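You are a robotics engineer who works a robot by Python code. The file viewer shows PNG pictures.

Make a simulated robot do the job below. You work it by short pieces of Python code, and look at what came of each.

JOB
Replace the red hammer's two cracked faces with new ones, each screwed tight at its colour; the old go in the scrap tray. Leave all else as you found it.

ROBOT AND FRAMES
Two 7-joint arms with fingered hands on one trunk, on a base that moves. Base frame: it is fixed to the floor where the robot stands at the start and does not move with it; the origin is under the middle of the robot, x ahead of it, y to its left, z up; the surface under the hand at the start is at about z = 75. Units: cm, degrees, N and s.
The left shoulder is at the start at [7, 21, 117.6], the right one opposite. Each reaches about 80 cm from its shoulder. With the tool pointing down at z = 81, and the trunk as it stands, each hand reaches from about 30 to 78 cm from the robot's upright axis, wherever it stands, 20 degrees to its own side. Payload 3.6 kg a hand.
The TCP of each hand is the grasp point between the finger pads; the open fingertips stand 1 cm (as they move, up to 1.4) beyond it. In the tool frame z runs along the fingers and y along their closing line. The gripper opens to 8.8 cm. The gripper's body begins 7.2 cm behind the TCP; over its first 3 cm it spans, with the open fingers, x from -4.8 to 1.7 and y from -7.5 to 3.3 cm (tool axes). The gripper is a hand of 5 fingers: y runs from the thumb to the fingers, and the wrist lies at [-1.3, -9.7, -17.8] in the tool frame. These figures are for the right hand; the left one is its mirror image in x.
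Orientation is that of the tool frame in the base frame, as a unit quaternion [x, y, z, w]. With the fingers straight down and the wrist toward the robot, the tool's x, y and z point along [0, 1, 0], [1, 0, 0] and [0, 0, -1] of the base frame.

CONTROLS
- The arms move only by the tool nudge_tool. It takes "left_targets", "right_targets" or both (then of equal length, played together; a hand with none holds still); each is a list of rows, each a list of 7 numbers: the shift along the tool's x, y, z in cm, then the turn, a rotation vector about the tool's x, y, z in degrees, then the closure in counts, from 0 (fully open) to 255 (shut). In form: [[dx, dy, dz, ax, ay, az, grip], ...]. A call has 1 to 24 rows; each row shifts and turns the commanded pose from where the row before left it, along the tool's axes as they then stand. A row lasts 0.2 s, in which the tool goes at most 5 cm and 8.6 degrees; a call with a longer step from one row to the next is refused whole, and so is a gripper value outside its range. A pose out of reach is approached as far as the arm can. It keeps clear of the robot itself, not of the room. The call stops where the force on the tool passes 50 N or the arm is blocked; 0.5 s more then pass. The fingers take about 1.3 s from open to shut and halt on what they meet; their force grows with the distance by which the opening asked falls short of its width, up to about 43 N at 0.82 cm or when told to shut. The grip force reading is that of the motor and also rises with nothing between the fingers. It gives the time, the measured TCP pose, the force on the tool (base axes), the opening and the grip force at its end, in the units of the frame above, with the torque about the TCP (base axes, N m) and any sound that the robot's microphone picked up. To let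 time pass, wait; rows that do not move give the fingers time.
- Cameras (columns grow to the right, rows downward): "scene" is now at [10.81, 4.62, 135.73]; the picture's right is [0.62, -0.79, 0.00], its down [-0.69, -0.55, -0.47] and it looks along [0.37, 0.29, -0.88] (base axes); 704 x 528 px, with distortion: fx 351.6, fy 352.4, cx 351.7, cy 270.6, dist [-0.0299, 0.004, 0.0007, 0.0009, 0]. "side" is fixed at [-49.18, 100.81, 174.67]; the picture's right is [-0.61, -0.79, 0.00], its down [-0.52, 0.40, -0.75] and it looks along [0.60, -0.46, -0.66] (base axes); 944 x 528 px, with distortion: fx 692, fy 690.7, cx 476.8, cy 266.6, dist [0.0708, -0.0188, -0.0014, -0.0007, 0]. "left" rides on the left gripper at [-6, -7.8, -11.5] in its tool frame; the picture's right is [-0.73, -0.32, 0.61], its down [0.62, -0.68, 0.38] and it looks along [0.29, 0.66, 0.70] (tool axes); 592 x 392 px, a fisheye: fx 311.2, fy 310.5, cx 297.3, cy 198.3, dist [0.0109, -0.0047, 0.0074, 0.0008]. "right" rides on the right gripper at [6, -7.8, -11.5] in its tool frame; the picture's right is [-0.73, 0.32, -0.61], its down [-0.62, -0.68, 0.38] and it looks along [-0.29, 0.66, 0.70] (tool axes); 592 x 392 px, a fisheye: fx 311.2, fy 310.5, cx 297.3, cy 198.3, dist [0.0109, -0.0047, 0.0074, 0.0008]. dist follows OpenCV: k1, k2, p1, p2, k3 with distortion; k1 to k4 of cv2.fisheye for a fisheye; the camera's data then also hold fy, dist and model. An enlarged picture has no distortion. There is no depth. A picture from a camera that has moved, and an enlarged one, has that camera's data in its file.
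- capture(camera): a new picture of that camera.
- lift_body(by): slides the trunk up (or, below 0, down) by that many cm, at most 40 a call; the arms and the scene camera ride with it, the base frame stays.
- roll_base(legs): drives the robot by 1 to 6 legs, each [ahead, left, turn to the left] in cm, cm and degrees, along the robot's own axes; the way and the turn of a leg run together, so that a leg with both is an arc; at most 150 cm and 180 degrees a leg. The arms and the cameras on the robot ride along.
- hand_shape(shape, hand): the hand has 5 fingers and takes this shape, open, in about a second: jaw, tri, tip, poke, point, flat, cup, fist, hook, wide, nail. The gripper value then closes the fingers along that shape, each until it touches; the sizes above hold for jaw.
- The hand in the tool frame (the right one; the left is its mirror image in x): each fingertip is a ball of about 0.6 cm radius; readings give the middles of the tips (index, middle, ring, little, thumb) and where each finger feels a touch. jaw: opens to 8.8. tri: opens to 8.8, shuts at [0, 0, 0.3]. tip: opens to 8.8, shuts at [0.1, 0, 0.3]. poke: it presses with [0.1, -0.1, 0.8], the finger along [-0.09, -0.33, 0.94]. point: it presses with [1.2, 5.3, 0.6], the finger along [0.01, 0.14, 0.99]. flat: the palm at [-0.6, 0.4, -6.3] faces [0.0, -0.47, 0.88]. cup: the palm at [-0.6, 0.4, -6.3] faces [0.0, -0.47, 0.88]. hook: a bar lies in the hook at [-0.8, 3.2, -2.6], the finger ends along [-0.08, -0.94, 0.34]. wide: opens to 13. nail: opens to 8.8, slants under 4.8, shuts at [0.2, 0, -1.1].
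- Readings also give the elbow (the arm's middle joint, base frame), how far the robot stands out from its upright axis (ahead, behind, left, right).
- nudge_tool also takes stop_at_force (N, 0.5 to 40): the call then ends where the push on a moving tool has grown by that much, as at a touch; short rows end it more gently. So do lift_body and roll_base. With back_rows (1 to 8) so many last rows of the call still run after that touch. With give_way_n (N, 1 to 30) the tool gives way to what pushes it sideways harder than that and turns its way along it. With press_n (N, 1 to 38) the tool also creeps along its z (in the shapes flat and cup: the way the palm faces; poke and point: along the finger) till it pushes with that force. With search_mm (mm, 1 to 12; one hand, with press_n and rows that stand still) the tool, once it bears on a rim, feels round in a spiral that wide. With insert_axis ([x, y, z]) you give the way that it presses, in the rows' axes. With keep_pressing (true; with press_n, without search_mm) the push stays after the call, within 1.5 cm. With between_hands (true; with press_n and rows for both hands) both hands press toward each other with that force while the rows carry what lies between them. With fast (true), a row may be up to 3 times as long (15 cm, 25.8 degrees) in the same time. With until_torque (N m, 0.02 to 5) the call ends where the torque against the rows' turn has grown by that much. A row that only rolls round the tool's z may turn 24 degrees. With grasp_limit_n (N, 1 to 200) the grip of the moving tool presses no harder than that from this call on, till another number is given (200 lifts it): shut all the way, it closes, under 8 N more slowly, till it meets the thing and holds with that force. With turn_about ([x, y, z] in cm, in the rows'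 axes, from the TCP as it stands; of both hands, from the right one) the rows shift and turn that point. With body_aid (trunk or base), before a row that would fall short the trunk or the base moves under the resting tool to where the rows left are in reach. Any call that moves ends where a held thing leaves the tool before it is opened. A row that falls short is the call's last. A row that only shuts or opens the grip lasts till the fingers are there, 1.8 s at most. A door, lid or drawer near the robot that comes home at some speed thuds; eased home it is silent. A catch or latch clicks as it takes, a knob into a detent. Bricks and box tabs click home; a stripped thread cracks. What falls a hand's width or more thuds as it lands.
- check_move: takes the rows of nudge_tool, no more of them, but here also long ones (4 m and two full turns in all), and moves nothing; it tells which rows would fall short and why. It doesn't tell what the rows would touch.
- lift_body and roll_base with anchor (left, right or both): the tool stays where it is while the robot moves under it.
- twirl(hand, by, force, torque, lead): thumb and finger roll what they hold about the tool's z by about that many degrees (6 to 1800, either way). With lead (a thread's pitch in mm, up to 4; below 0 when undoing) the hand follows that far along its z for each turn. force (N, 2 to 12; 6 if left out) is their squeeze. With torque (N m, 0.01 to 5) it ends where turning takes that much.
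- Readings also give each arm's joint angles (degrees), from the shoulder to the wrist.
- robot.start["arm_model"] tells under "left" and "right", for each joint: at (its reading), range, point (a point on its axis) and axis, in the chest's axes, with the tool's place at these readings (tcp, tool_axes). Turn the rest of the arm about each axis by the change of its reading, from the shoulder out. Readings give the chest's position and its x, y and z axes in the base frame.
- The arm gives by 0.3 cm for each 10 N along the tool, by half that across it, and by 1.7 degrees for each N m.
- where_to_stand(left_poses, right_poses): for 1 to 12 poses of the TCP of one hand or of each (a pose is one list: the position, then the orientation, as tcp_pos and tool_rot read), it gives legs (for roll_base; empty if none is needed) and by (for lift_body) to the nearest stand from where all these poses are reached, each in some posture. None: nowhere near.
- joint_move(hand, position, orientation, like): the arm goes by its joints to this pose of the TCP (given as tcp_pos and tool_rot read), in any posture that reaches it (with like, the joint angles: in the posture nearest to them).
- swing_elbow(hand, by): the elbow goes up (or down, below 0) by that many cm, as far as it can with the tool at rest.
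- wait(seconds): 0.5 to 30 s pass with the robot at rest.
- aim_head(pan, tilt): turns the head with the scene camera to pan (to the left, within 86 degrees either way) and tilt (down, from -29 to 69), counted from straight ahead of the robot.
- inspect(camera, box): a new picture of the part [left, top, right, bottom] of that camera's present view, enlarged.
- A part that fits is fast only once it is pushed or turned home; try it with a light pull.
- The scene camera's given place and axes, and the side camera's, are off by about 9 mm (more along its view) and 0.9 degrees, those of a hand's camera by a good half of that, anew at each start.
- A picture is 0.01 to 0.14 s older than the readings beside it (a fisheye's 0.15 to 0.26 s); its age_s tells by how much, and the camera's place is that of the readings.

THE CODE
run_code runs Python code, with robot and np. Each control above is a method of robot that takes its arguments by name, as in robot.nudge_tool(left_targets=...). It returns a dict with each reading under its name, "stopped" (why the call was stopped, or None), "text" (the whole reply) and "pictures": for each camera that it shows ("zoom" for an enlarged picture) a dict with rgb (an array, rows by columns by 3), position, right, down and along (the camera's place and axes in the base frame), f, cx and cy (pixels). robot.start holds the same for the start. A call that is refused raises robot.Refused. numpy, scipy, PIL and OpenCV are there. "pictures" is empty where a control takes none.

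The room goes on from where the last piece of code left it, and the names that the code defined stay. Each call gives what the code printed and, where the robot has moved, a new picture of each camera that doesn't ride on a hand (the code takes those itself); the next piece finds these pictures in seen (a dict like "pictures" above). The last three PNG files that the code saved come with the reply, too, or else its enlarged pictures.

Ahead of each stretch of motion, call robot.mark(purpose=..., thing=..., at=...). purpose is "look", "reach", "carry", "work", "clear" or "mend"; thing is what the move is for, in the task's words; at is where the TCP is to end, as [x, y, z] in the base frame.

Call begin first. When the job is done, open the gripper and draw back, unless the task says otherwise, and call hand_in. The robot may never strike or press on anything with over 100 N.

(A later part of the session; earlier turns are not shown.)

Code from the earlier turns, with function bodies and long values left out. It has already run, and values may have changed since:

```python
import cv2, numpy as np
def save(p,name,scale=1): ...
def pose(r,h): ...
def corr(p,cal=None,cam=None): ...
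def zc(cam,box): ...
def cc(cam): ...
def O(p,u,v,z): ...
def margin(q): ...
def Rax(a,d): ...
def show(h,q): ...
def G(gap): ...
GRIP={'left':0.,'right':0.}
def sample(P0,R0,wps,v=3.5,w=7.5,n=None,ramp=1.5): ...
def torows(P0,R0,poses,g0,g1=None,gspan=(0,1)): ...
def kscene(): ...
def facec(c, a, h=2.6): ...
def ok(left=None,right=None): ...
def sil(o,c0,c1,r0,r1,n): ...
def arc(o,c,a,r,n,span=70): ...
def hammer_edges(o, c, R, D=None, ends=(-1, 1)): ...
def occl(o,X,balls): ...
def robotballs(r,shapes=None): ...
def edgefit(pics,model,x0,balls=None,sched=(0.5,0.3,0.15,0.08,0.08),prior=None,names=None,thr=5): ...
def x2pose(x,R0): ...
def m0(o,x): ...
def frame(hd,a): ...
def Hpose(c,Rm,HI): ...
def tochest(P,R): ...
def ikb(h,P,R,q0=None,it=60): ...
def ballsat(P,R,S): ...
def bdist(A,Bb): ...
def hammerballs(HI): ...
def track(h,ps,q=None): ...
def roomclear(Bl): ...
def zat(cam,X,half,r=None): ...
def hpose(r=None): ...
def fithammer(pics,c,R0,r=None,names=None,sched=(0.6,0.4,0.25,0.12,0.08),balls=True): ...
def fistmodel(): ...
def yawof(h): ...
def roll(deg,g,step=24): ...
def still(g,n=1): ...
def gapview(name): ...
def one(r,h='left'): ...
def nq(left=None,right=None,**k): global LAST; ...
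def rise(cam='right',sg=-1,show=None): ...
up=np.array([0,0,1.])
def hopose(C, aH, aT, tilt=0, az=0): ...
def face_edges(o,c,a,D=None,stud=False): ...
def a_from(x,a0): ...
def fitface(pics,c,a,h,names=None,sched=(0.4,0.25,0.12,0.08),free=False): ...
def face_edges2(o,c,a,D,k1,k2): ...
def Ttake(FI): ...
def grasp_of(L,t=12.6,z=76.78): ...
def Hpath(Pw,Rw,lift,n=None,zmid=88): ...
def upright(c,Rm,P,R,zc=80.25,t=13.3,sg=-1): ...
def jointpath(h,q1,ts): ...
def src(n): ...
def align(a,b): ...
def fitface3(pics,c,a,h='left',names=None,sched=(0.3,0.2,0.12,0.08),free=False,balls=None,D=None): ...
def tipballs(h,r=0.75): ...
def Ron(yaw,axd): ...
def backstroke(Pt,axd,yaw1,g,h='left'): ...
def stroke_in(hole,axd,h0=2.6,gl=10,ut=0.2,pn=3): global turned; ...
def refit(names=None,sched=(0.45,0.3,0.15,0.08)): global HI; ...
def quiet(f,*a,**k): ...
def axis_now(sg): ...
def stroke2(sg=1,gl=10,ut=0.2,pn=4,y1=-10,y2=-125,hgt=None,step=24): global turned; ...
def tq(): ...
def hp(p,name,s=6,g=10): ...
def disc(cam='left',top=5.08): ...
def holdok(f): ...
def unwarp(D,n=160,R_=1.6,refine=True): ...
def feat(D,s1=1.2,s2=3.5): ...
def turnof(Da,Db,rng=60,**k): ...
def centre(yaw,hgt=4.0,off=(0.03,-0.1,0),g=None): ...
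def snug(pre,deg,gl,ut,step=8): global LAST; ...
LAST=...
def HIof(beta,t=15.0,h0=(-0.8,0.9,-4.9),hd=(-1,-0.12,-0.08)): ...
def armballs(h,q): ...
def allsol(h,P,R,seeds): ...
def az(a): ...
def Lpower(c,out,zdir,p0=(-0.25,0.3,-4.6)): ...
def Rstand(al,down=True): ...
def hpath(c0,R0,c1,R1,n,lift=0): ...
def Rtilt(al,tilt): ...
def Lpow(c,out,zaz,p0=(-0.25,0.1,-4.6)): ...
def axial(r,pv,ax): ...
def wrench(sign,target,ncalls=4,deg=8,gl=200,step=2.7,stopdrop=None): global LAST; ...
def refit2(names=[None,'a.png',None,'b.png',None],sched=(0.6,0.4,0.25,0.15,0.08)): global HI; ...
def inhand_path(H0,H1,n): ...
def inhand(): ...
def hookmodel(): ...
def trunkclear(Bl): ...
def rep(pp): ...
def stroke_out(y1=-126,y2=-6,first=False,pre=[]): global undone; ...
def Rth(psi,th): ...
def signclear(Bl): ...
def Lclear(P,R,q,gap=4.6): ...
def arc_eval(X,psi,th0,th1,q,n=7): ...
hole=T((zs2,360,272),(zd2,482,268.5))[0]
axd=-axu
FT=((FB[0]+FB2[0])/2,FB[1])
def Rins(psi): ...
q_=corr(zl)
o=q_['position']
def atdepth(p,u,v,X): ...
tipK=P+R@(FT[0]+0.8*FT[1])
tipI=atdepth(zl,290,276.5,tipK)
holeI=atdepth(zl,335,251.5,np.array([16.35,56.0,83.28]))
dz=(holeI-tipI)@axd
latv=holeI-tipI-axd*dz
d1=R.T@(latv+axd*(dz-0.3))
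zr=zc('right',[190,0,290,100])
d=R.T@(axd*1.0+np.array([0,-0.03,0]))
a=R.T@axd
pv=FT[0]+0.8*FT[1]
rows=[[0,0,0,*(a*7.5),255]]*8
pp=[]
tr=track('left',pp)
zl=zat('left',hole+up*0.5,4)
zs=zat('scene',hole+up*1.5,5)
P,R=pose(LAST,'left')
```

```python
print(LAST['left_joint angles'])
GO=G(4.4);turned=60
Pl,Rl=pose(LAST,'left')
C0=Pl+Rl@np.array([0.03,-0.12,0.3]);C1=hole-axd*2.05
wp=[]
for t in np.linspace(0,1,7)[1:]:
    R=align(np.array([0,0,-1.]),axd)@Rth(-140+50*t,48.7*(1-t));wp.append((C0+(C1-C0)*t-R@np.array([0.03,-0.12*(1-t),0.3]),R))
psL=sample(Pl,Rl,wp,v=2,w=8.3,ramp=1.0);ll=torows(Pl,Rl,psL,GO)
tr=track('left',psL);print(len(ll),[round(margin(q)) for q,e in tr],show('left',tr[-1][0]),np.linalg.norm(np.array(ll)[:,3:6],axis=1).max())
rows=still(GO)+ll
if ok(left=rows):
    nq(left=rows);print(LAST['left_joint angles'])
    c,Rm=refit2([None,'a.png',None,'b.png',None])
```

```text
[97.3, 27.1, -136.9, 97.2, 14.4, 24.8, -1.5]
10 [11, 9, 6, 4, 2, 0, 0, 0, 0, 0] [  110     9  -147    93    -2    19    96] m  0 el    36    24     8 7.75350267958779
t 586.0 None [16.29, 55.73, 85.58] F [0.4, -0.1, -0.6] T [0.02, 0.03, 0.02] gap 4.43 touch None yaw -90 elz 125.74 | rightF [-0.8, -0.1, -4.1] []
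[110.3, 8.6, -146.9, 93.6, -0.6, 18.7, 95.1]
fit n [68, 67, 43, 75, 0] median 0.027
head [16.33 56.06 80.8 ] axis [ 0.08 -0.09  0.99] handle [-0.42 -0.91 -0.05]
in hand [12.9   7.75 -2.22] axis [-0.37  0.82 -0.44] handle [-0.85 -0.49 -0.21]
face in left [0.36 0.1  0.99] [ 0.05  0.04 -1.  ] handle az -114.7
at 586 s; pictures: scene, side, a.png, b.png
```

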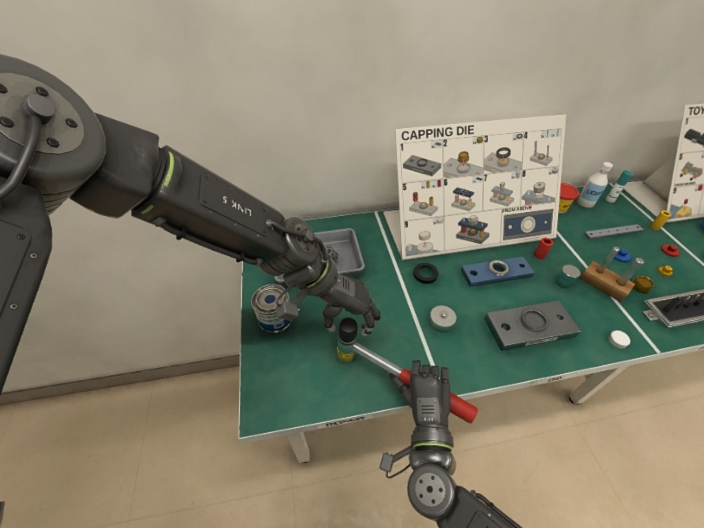

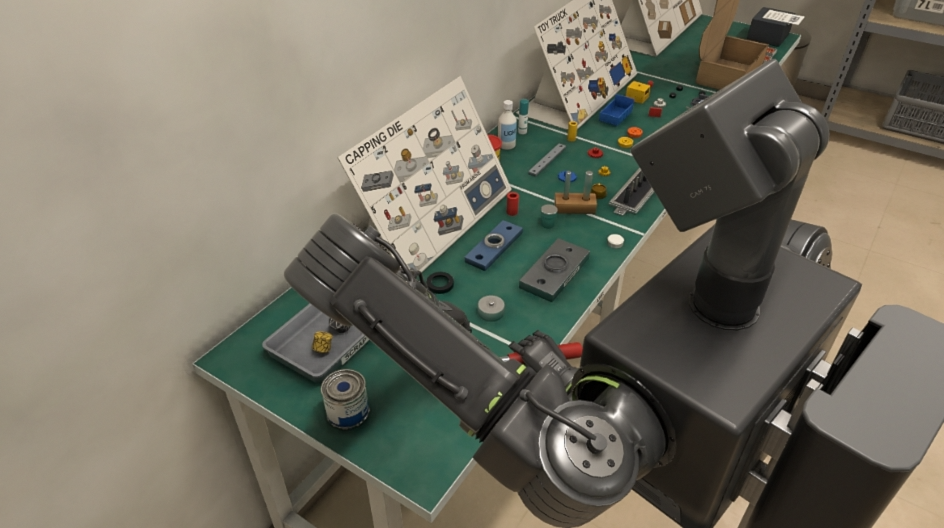

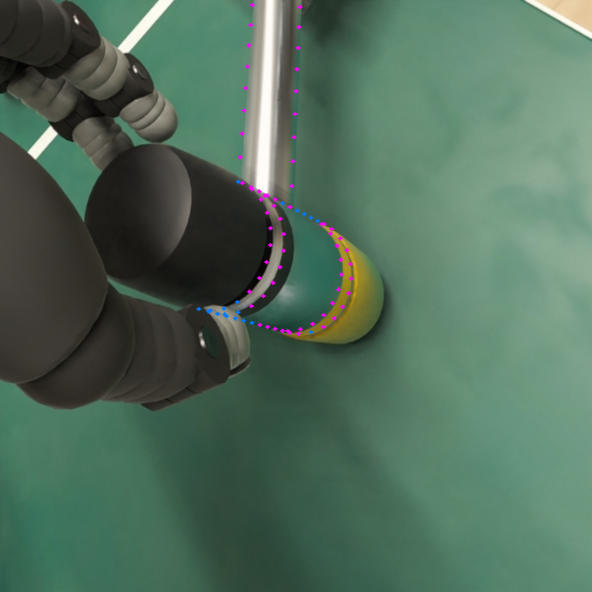

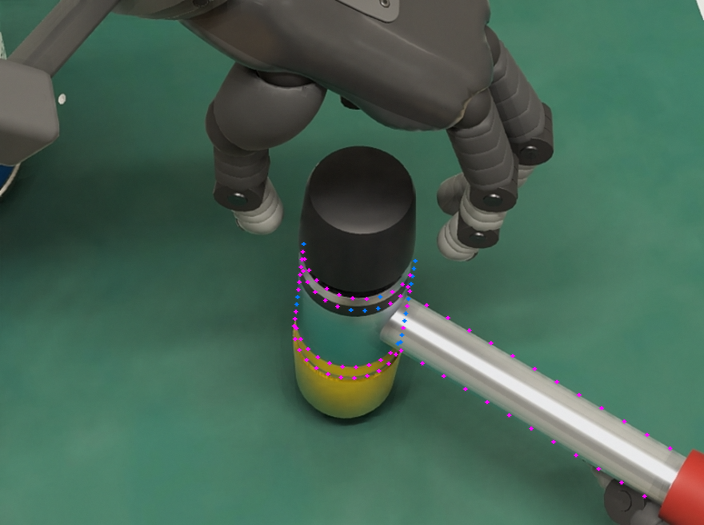

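```python
c,ad=axis_now(-1);axd=ad;print(c,ad)
Pl,Rl=pose(LAST,'left');C0=Pl+Rl@np.array([0,0,0.3]);C1=c-ad*4.5
def rpath(keys):
    wp=[];K=np.array(keys,float);s=np.concatenate([[0],np.cumsum(np.linalg.norm(np.diff(K,axis=0),axis=1))]);s/=s[-1]
    for t in np.linspace(0,1,13)[1:]:
        R=align(np.array([0,0,-1.]),axd)@Rth(np.interp(t,s,K[:,0]),np.interp(t,s,K[:,1]));wp.append((C0+(C1-C0)*min(1,3*t)-R@np.array([0,0,0.3]),R))
    return sample(Pl,Rl,wp,v=2,w=8.3,ramp=1.0)
for tm in (0,8,15,22,30):
    ps_=rpath([(-90,0),(-75,tm),(-50,tm),(-25,0),(-12,0)]);tr=track('left',ps_)
    print(tm,len(ps_),show('left',tr[-1][0]),'maxe %.1f'%max(e for q,e in tr),[int(q[5]) for q,e in tr],'dq %.0f'%np.abs(np.diff([q for q,e in tr],axis=0)).max(),robot.check_move(left_targets=torows(Pl,Rl,ps_,GO))['text'][:60])
```

```text
[16.36 56.02 80.82] [-0.06  0.08 -0.99]
0 11 [   98    14  -125   108    49   -61   100] m 20 el    37    26     3 maxe 7.6 [18, 12, 5, 0, -7, -13, -23, -35, -46, -56, -61] dq 16 left hand would fall short: row 4, 5, 6, 7, 8, 9, 10, 11 (ro
8 11 [   95    15  -121   108    47   -64    97] m 17 el    37    27     1 maxe 6.3 [15, 4, -4, -10, -18, -27, -36, -44, -52, -60, -64] dq 15 left hand would fall short: row 5, 6, 7, 8, 9, 10, 11 (row 5
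15 12 [   93    17  -118   108    46   -66    95] m 15 el    37    27     0 maxe 5.5 [13, 1, -10, -17, -25, -35, -42, -48, -52, -57, -63, -65] dq 15 left hand would fall short: row 5, 6, 7, 8, 9, 10, 11 (row 5
22 13 [   91    17  -117   108    46   -67    94] m 14 el    37    28    -0 maxe 4.8 [13, 0, -12, -23, -32, -42, -50, -54, -55, -57, -59, -65, -67] dq 14 left hand would fall short: row 6, 7, 8, 9, 10, 11, 12 (row 
30 14 [   91    18  -116   108    46   -68    94] m 13 el    37    28    -1 maxe 4.3 [12, 0, -13, -27, -39, -49, -59, -61, -61, -61, -60, -60, -65, -67] dq 14 left hand would fall short: row 6, 7, 8, 9, 10, 11, 12, 13,
at 586 s; pictures: scene, side, 1287_zoom.png, 1290_zoom.png, 1292_zoom.png
```

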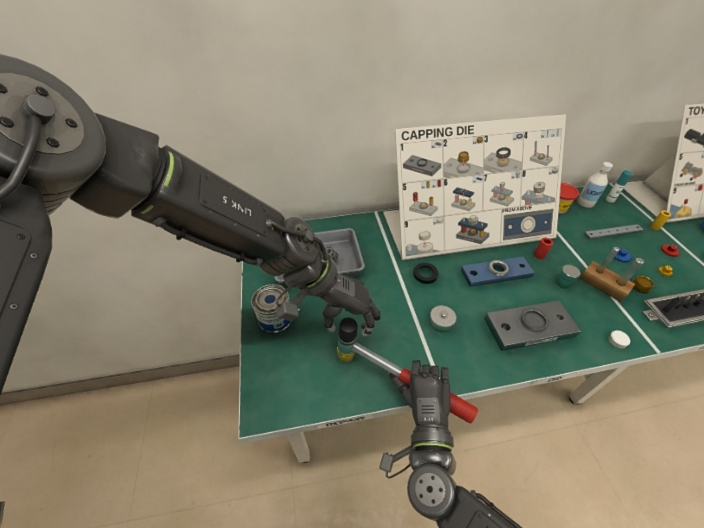

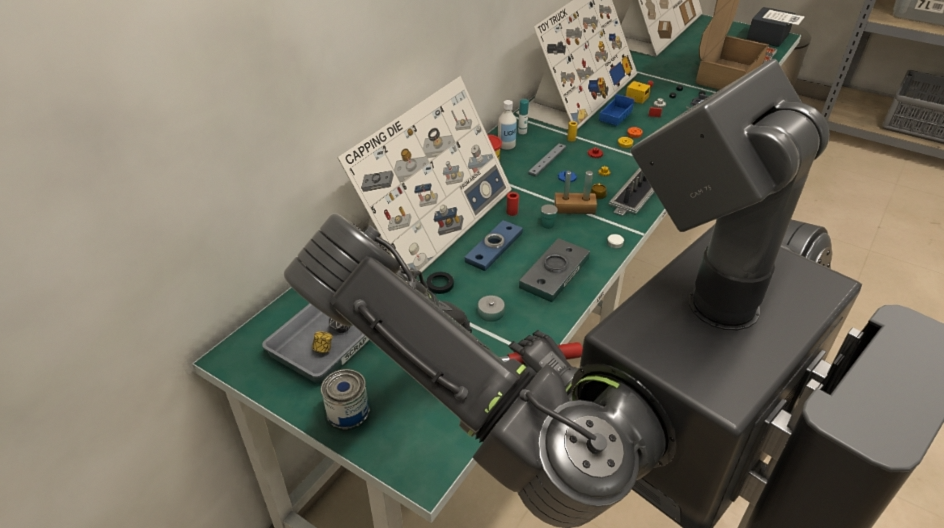

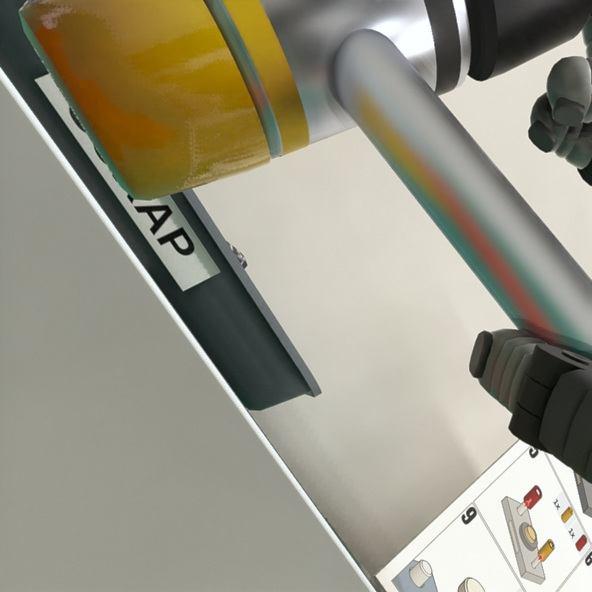

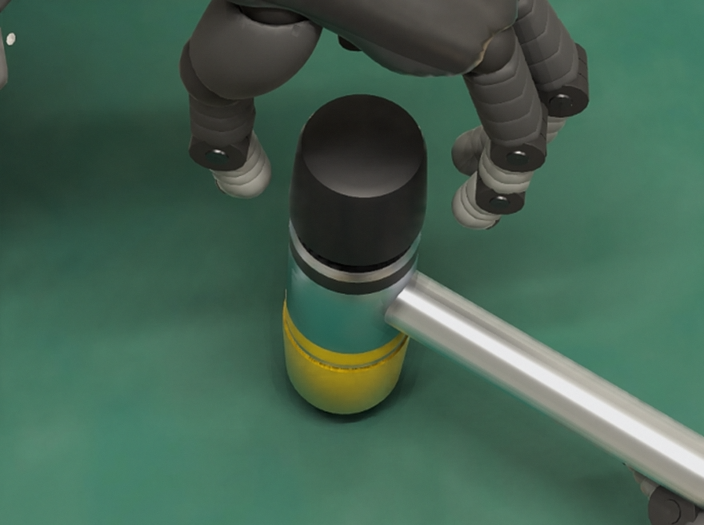

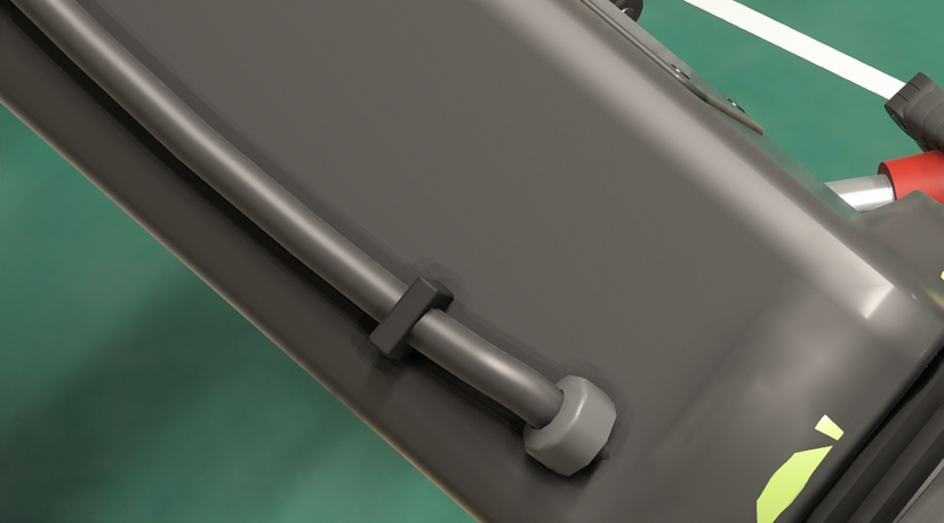

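```python
for keys in ([(-90,0),(-95,15),(-85,25),(-60,25),(-40,5),(-30,0)],[(-90,0),(-100,20),(-90,32),(-65,30),(-45,8),(-35,0)],[(-90,0),(-105,25),(-100,38),(-75,38),(-50,12),(-35,0)],[(-90,0),(-112,30),(-108,45),(-80,45),(-55,15),(-35,0)]):
    ps_=rpath(keys);tr=track('left',ps_)
    print(keys[2],len(ps_),show('left',tr[-1][0]),'maxe %.1f'%max(e for q,e in tr),[int(q[5]) for q,e in tr],[int(q[2]) for q,e in tr],robot.check_move(left_targets=torows(Pl,Rl,ps_,GO)[:24])['text'][:330])
```

```text
(-85, 25) 13 [   88    24  -113   108    46   -56    72] m 25 el    36    31    -2 maxe 3.6 [16, 9, -2, -14, -22, -30, -40, -45, -47, -49, -51, -54, -56] [-146, -146, -147, -147, -147, -144, -138, -132, -127, -122, -118, -114, -112] left hand would fall short: row 8, 9, 10, 11, 12 (row 8: joint 6, 7 at its end (1 is at the shoulder); short by 0.1 cm and 6.0 degrees; another posture of the arm reaches the last pose; with body_aid the robot looks for a place from which the rows are in reach)
left fingertips at the last pose, as now bent (base frame): [[19.0, 
(-90, 32) 14 [   87    25  -111   108    48   -54    65] m 27 el    36    31    -3 maxe 1.8 [17, 12, 3, -9, -20, -29, -37, -45, -47, -49, -50, -51, -52, -54] [-145, -145, -146, -147, -147, -145, -141, -135, -129, -124, -120, -116, -113, -110] every row is in reach
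left fingertips at the last pose, as now bent (base frame): [[18.8, 53.9, 85.0], [19.5, 55.1, 85.2], [17.3, 57.5, 90.5], [17.7, 58.3, 91.0], [14.1, 57.1, 85.6]]
(-100, 38) 16 [   84    26  -108   108    47   -56    63] m 25 el    35    32    -4 maxe 0.3 [17, 13, 7, 1, -11, -23, -31, -40, -47, -48, -49, -50, -51, -53, -55, -55] [-145, -144, -144, -144, -147, -147, -144, -139, -134, -129, -124, -120, -116, -112, -109, -108] every row is in reach
left fingertips at the last pose, as now bent (base frame): [[18.8, 53.9, 85.0], [19.4, 55.1, 85.1], [17.3, 57.5, 90.5], [17.6, 58.3, 91.0], [14.0, 57.1, 85.6]]
(-108, 45) 18 [   82    27  -106   108    47   -57    61] m 24 el    35    32    -5 maxe 0.0 [18, 14, 10, 8, 2, -10, -23, -33, -42, -49, -51, -51, -51, -52, -53, -55, -56, -57] [-145, -144, -142, -140, -140, -144, -145, -143, -138, -133, -127, -123, -119, -115, -112, -109, -106, -105] every row is in reach
left fingertips at the last pose, as now bent (base frame): [[18.8, 53.9, 85.0], [19.4, 55.1, 85.2], [17.3, 57.5, 90.5], [17.7, 58.3, 91.0], [14.0, 57.0, 85.6]]
at 586 s; pictures: scene, side
```

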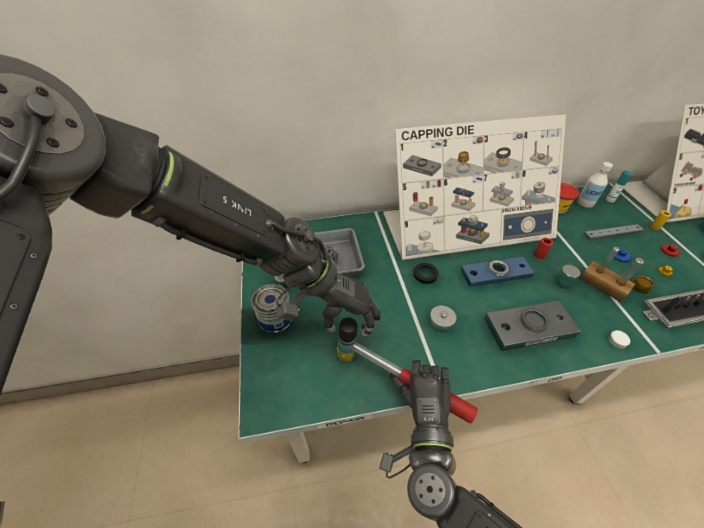

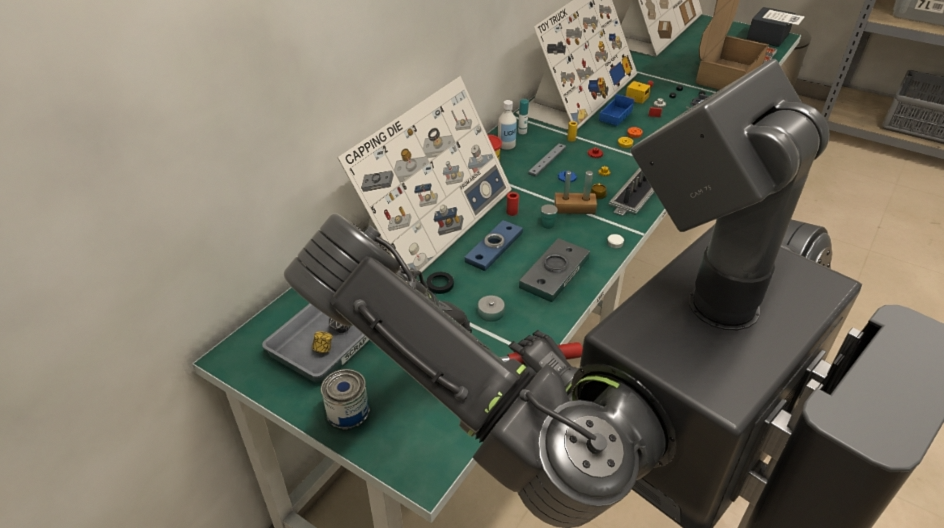

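```python
ps_=rpath([(-90,0),(-105,25),(-100,38),(-75,38),(-50,12),(-35,0)])
rows=torows(Pl,Rl,ps_,GO,G(5.4),(0,0.2))+[[0,0,0,0,0,-12.5,G(4.9)],[0,0,0,0,0,-12.5,GO]]
robot.mark(purpose='work',thing='new black face',at=list(np.round(ps_[-1][0],1)))
if ok(left=rows):
    nq(left=rows);print(LAST['left_joint angles'])
    c,Rm=refit2([None,'a.png',None,'b.png',None])
```

```text
t 590.1 None [16.73, 55.73, 85.56] F [0.2, 0.2, -0.1] T [-0.01, -0.02, -0.01] gap 4.47 touch None yaw -10 elz 118.13 | rightF [0.1, 0.0, -5.8] []
[93.2, 15.5, -119.3, 108.1, 46.3, -67.0, 98.6]
fit n [75, 50, 42, 37, 2] median 0.023
head [16.46 56.29 80.8 ] axis [ 0.02 -0.06  1.  ] handle [-0.42 -0.91 -0.04]
in hand [13.12  7.88 -2.14] axis [-0.34  0.79 -0.51] handle [-0.85 -0.49 -0.21]
face in left [ 0.27 -0.16  1.  ] [ 0.02 -0.04 -1.  ] handle az -114.6
at 590 s; pictures: scene, side, a.png, b.png
```

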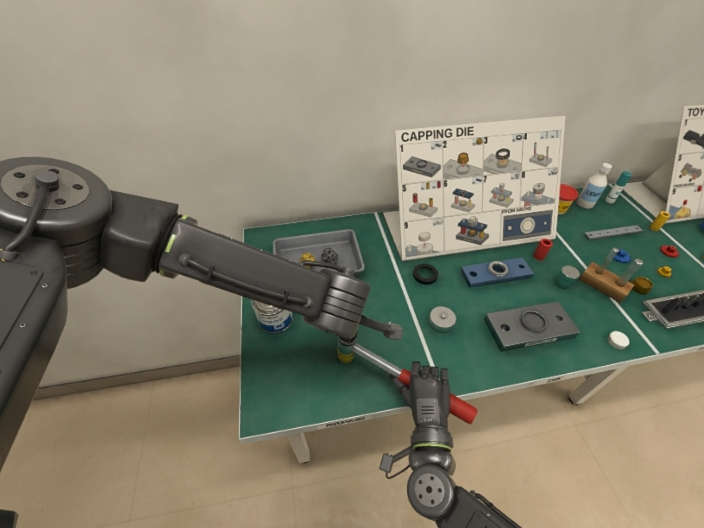

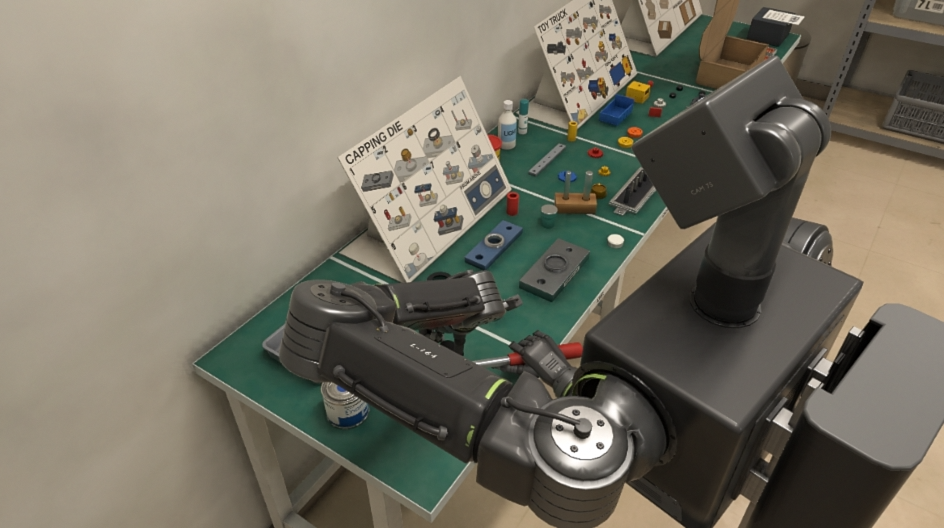

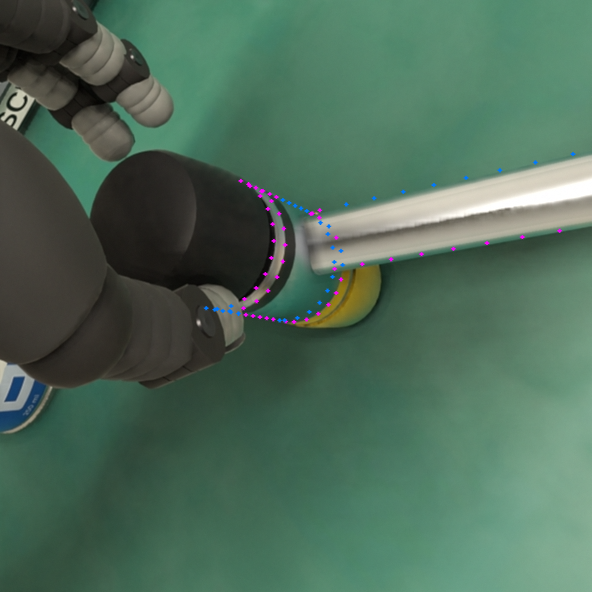

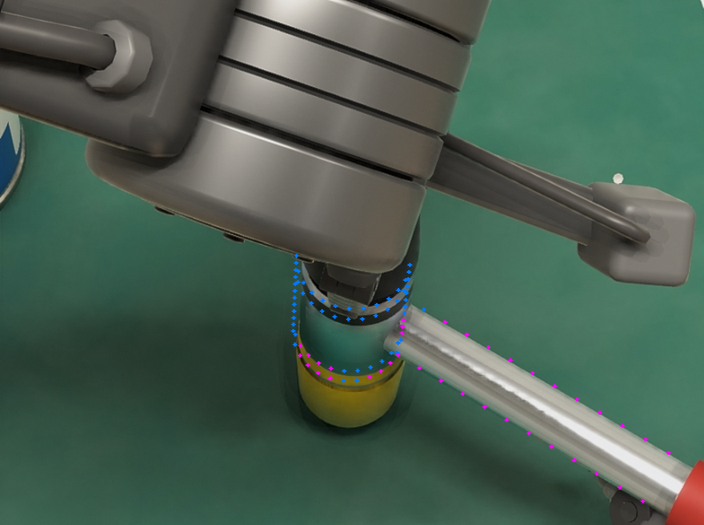

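```python
c,Rm=hpose()
print(c,Rm[:,1],turned,yawof('left'),GRIP)
a=zat('right',c+up*2,7);b=zat('scene',c+up*2,9);d=cc('left')
from PIL import Image
Image.fromarray(a['rgb']).save('a.png');Image.fromarray(b['rgb']).save('b.png');Image.fromarray(d['rgb']).save('c.png')
print(LAST['text'])
```

```text
[16.46 56.29 80.8 ] [ 0.02 -0.06  1.  ] 60 -9.809849727399309 {'left': 126.77142857142856, 'right': 255.0}
time: 590.1
left_tcp_pos: [16.73, 55.73, 85.56]
left_tool_rot: [0.716, 0.697, 0.006, -0.048]
left_force: [0.2, 0.2, -0.1]
left_ft_torque: [-0.01, -0.02, -0.01]
left_finger_gap: 4.47
left_finger_force: 0.1
left_shape: tri
left_fingertips: [[-0.69, 2.89, 0.39], [0.68, 2.84, 0.28], [2.1, -0.59, -4.7], [2.93, -0.72, -5.15], [-0.04, -2.83, 0.25]]
left_joint angles: [93.2, 15.5, -119.3, 108.1, 46.3, -67.0, 98.6]
left_elbow: [2.8, 80.8, 118.13]
right_tcp_pos: [14.38, 41.45, 77.06]
right_tool_rot: [0.558, 0.673, 0.25, 0.417]
right_force: [0.1, 0.0, -5.8]
right_ft_torque: [-0.29, -0.12, -0.01]
right_finger_gap: 0.29
right_finger_force: 43.4
right_shape: hook
right_fingertips: [[0.58, 0.21, -4.07], [-0.8, -1.02, -4.52], [-2.16, -1.14, -4.45], [-3.72, -0.39, -4.97], [5.71, 2.66, -3.23]]
right_touch: [[1.05, 2.24, -5.53], [-0.78, -0.86, -4.59], [-2.03, -1.07, -4.74], [-3.27, -0.79, -5.1], [4.05, 1.23, -4.68]]
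right_joint angles: [-11.8, 24.2, -43.3, 100.7, 83.3, 53.8, -85.5]
right_elbow: [-22.45, 17.91, 89.44]
left joints allow a turn about the tool's z of: [50.0, -80.0]
trunk travel left (down, up): [-71.1, 22.9]
robot x, y, heading: [-30.27, 49.03, 8.5]
stands out: [53.3, 26.7, 33.2, 39.3]
chest position: [-29.77, 49.13, 117.81]
chest axes: [[0.9892, 0.1466, -0.0024], [-0.1466, 0.9892, 0.0005], [0.0025, -0.0001, 1.0]]
head pan, tilt: [-0.1, 47.9]
at 590 s; pictures: a.png, b.png, c.png
```

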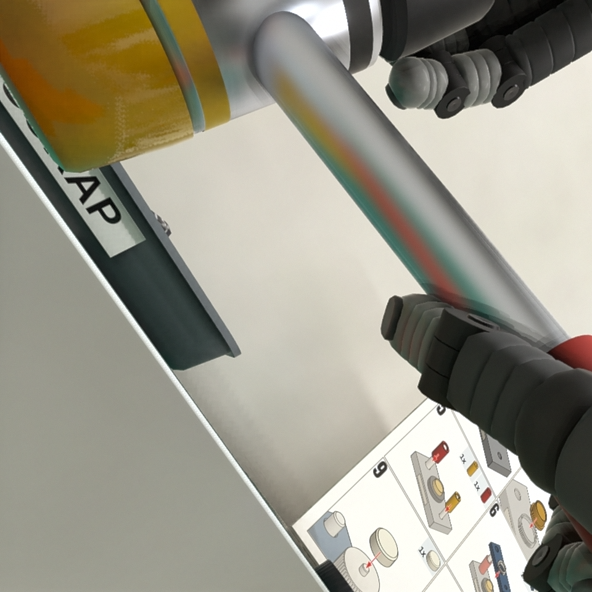

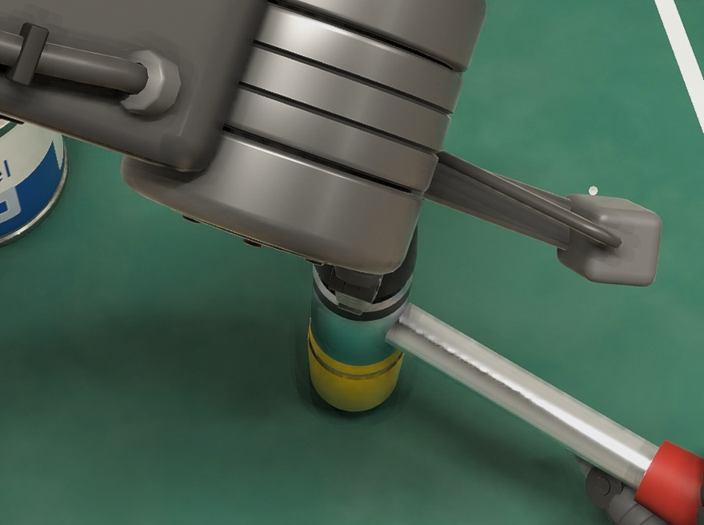

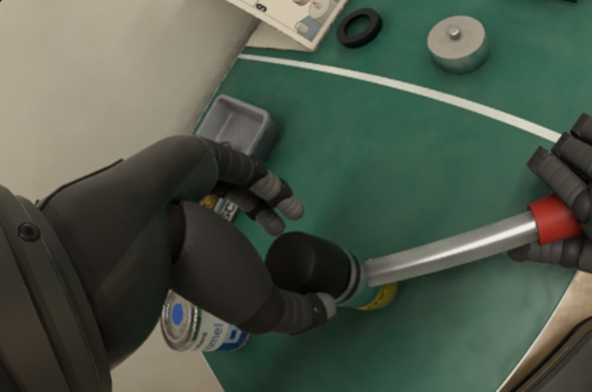

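```python
robot.mark(purpose='work',thing='new black face',at=[16.6,55.9,85.6])
rows=still(255)+roll(115,255)
if ok(left=rows):
    y0=yawof('left')
    r=nq(left=rows,grasp_limit_n=12,until_torque=0.15,press_n=4)
    turned+=y0-yawof('left');print(turned,r['left_joint angles'])
    c,Rm=refit(names=['a.png',None,'b.png',None,'c.png'])
    P,R=pose(LAST,'left');print(c,Rm[:,1],R.T@(c+Rm[:,1]*5-P))
```

```text
t 594.4 None [16.58, 55.64, 84.99] F [-3.4, -2.2, 2.9] T [0.01, -0.03, 0.02] gap 2.21 touch [[-0.52, 1.2, 0.39], [0.62, 1.23, 0.43], None, None, [-0.02, -1.96, 0.3]] yaw -125 elz 112.42 | rightF [3.2, 2.7, -7.8] []
175.32283102965562 [80.8, 16.1, -103.3, 71.0, 123.2, -67.2, -80.1]
fit n [44, 44, 69, 10, 79] median 0.027
head [16.64 56.02 80.18] axis [ 0.09 -0.05  0.99] handle [-0.42 -0.91 -0.01]
in hand [12.76  7.59 -2.09] axis [-0.35  0.82 -0.45] handle [-0.85 -0.48 -0.21]
[16.64 56.02 80.18] [ 0.09 -0.05  0.99] [ 0.36 -0.33 -0.18]
at 594 s; pictures: scene, side, a.png, b.png, c.png
```

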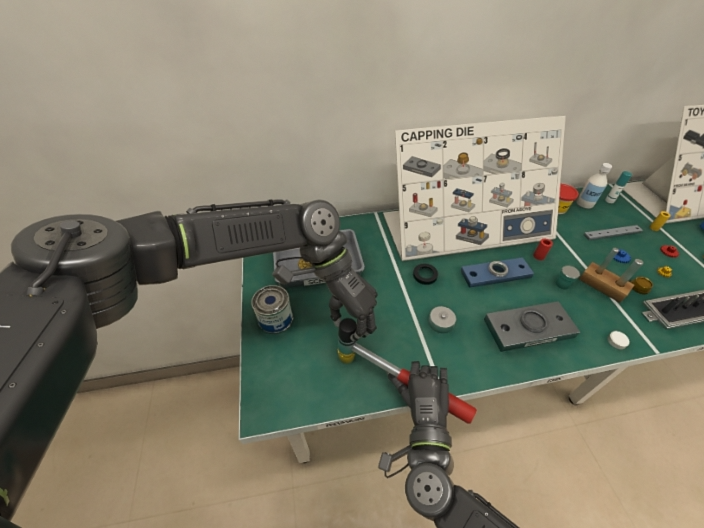

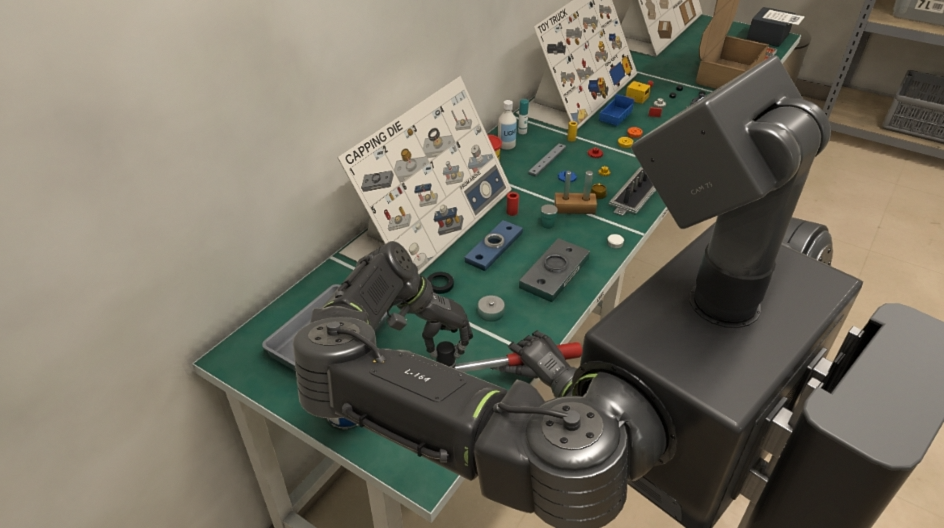

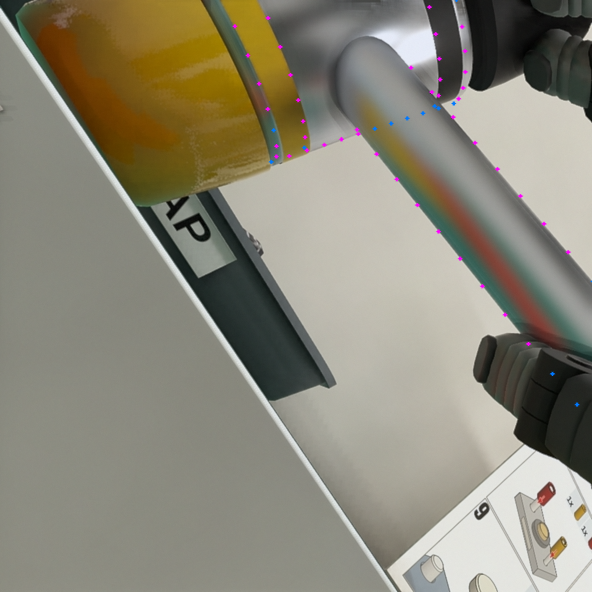

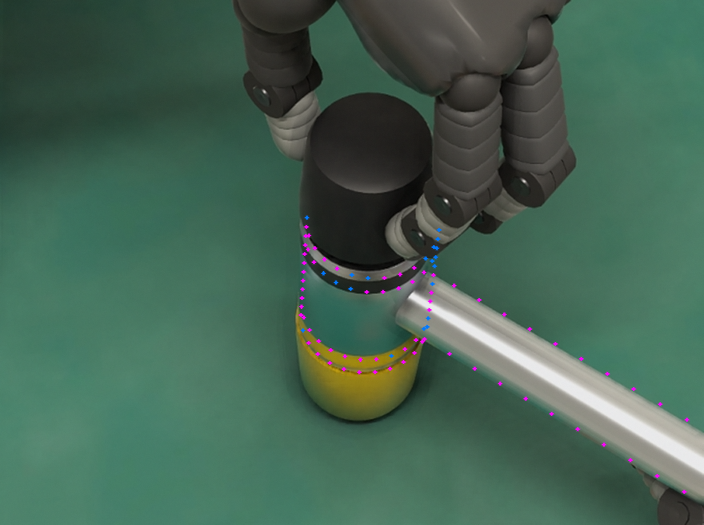

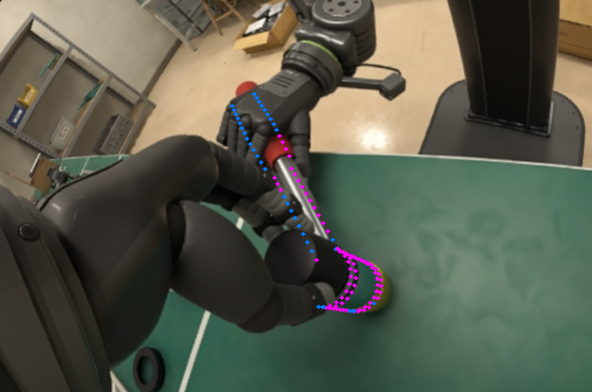

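```python
BIAS=np.zeros(3)
def stroke3(gl=12,ut=0.15,pn=3,y1=-10,y2=-125):
    global turned
    if GRIP['left']>200: quiet(nq,left=still(GO))
    c,ad=axis_now(-1);Pt=c-ad*(5.0-0.125*turned/360)+BIAS
    print('head',c,'axis',-ad,'move',Pt-pose(LAST,'left')[0])
    rows=backstroke(Pt,ad,y1,GO)[1:]
    if not ok(left=rows): return False
    r=quiet(nq,left=rows)
    if r['stopped']: print(r['stopped']);return False
    y0=yawof('left')
    rows=still(255)+roll(y0-y2,255)
    if not ok(left=rows): return False
    r=nq(left=rows,grasp_limit_n=gl,until_torque=ut,press_n=pn)
    turned+=y0-yawof('left');print('turned',round(turned),r['left_fingertips'][:2],r['left_fingertips'][4])
    return not r['stopped'] and np.linalg.norm(r['left_force'][:2])<5
for i in range(2):
    if not stroke3(): break
c,Rm=refit(names=['a.png',None,'b.png',None,None])
P,R=pose(LAST,'left');print(c,Rm[:,1],R.T@(c+Rm[:,1]*5-P))
```

```text
head [16.15 55.99 80.85] axis [ 0.07 -0.08  0.99] move [-0.11 -0.06  0.77]
t 602.7 None [16.51, 55.78, 85.18] F [-0.5, 0.3, 3.7] T [0.08, -0.02, 0.04] gap 2.59 touch [[-0.59, 1.48, 0.3], [0.65, 1.4, 0.34], None, None, [-0.13, -1.69, 0.3]] yaw -125 elz 112.29 | rightF [0.3, -1.0, -6.7] []
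turned 290 [[-0.7, 1.81, 0.31], [0.91, 1.83, 0.23]] [-0.08, -2.07, 0.14]
head [16.21 56.04 80.85] axis [ 0.07 -0.08  0.99] move [0.06 0.   0.66]
t 610.4 None [16.53, 55.84, 85.02] F [-1.6, -1.1, 3.1] T [0.07, -0.02, 0.02] gap 2.41 touch [[-0.56, 1.42, 0.4], [0.55, 1.41, 0.31], None, None, [-0.12, -1.7, 0.36]] yaw -125 elz 111.75 | rightF [0.2, -0.4, -7.9] []
turned 406 [[-0.67, 1.79, 0.4], [0.69, 1.76, 0.29]] [-0.17, -2.05, 0.24]
fit n [40, 42, 67, 8, 72] median 0.025
head [16.43 56.02 80.26] axis [ 0.09 -0.07  0.99] handle [-0.43 -0.9  -0.02]
in hand [12.85  7.58 -2.21] axis [-0.37  0.82 -0.44] handle [-0.84 -0.49 -0.22]
[16.43 56.02 80.26] [ 0.09 -0.07  0.99] [ 0.37 -0.02 -0.24]
at 610 s; pictures: scene, side, a.png, b.png
```

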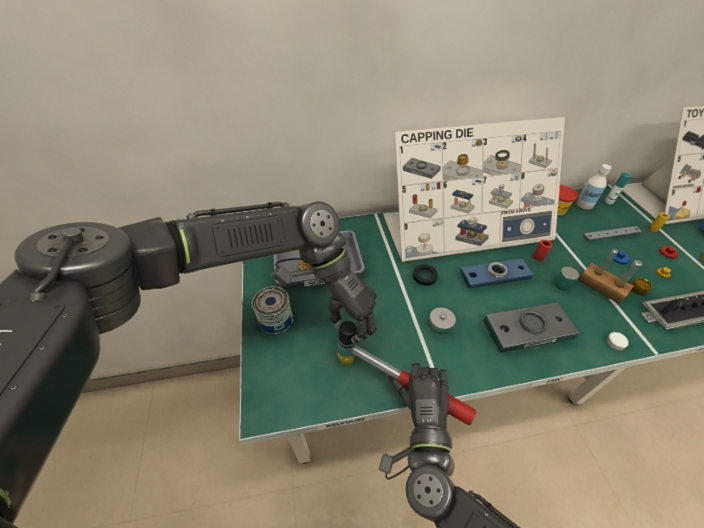

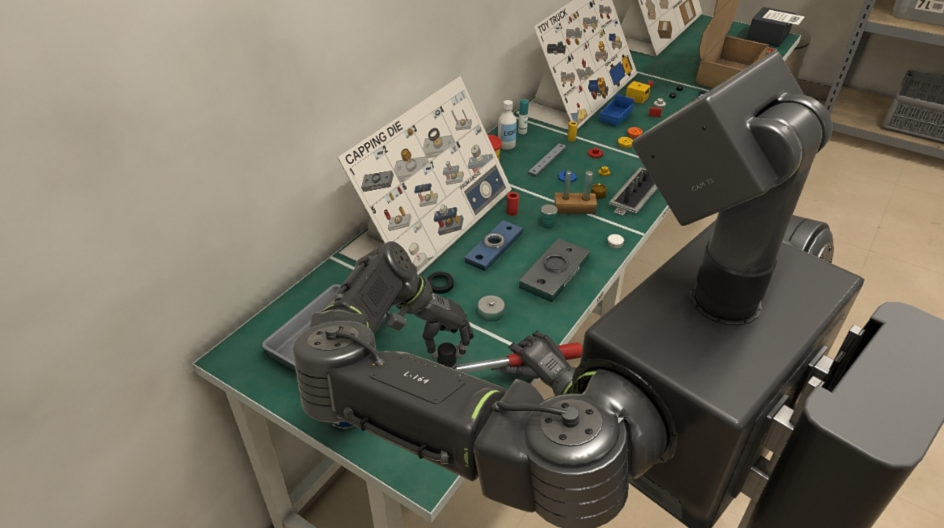

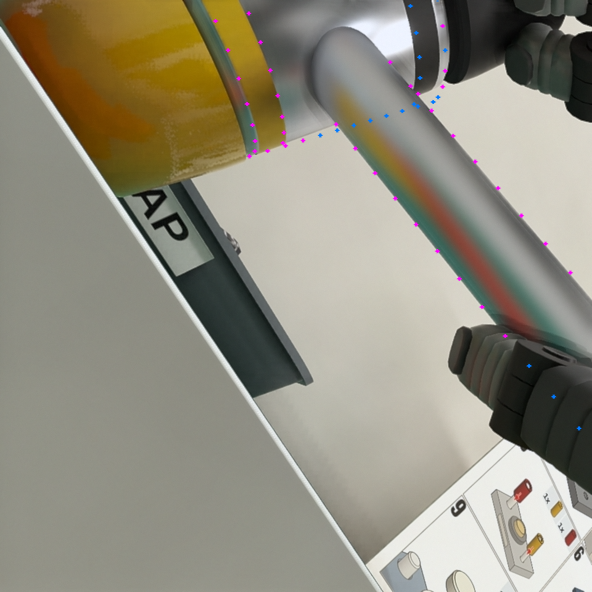

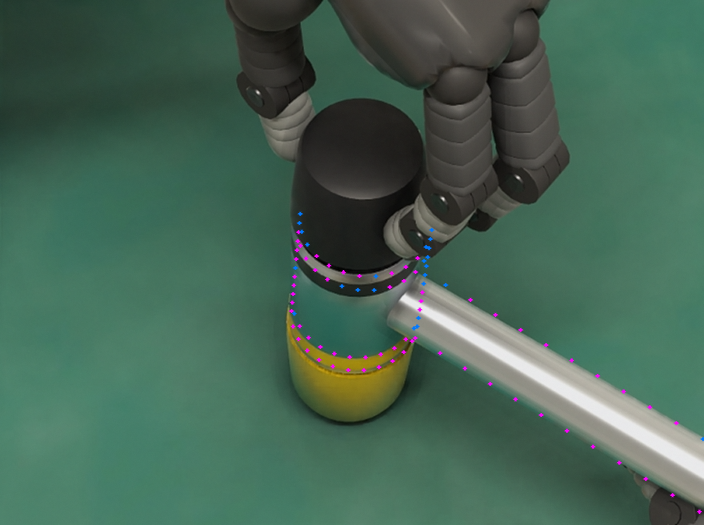

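```python
def gappic(name,half=2.2):
    c,Rm=hpose();p=zat('right',c+Rm[:,1]*2.6,half);save(p,name);return p
gappic('a.png')
for i in range(4):
    if not stroke3(): break
c,Rm=refit()
gappic('b.png');save(zat('scene',c+up*2,6),'c.png')
```

```text
head [16.29 55.91 80.88] axis [ 0.04 -0.08  1.  ] move [-0.01 -0.39  0.6 ]
t 618.1 None [16.39, 55.66, 85.02] F [-1.8, 2.4, 4.1] T [0.02, 0.01, 0.07] gap 2.49 touch [[-0.61, 1.25, 0.25], [0.69, 1.36, 0.31], None, None, [-0.07, -1.79, 0.22]] yaw -125 elz 111.62 | rightF [2.1, -2.0, -8.4] []
turned 520 [[-0.83, 1.56, 0.3], [0.64, 1.73, 0.26]] [-0.18, -2.23, 0.22]
head [16.31 55.87 80.91] axis [ 0.05 -0.08  1.  ] move [-0.07 -0.04  0.72]
t 626.4 None [16.39, 55.57, 85.15] F [-0.7, 3.9, 3.9] T [0.06, -0.02, 0.05] gap 2.48 touch [[-0.6, 1.25, 0.34], [0.68, 1.42, 0.26], None, None, [-0.05, -1.71, 0.32]] yaw -125 elz 111.64 | rightF [0.0, -3.8, -8.4] []
turned 636 [[-0.64, 1.53, 0.3], [0.82, 1.83, 0.35]] [-0.1, -2.0, 0.2]
head [16.36 55.86 80.93] axis [ 0.05 -0.09  0.99] move [ 0.37 -0.05  0.67]
t 634.2 None [16.6, 55.61, 85.31] F [-1.7, 0.6, 3.2] T [-0.01, 0.01, 0.03] gap 2.31 touch [[-0.61, 1.16, 0.33], [0.64, 1.29, 0.34], None, None, [-0.21, -1.91, 0.37]] yaw -125 elz 111.73 | rightF [1.3, -0.3, -8.3] []
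turned 751 [[-0.66, 1.52, 0.42], [0.73, 1.57, 0.25]] [-0.07, -2.17, 0.31]
head [16.41 55.84 80.95] axis [ 0.05 -0.09  0.99] move [ 0.03 -0.23  0.38]
t 642.5 None [16.64, 55.4, 84.87] F [-1.9, 2.4, 4.9] T [0.04, -0.01, 0.06] gap 2.17 touch [[-0.6, 0.94, 0.43], [0.55, 1.34, 0.3], None, None, [-0.04, -1.95, 0.3]] yaw -125 elz 112.04 | rightF [3.3, -1.7, -9.4] []
turned 867 [[-0.79, 1.35, 0.35], [0.67, 1.64, 0.32]] [-0.07, -2.2, 0.33]
fit n [49, 50, 50, 8, 75] median 0.028
head [16.96 55.67 80.37] axis [ 0.09 -0.09  0.99] handle [-0.47 -0.88 -0.04]
in hand [12.61  7.86 -2.06] axis [-0.38  0.81 -0.44] handle [-0.83 -0.51 -0.24]
at 643 s; pictures: scene, side, a.png, b.png, c.png
```

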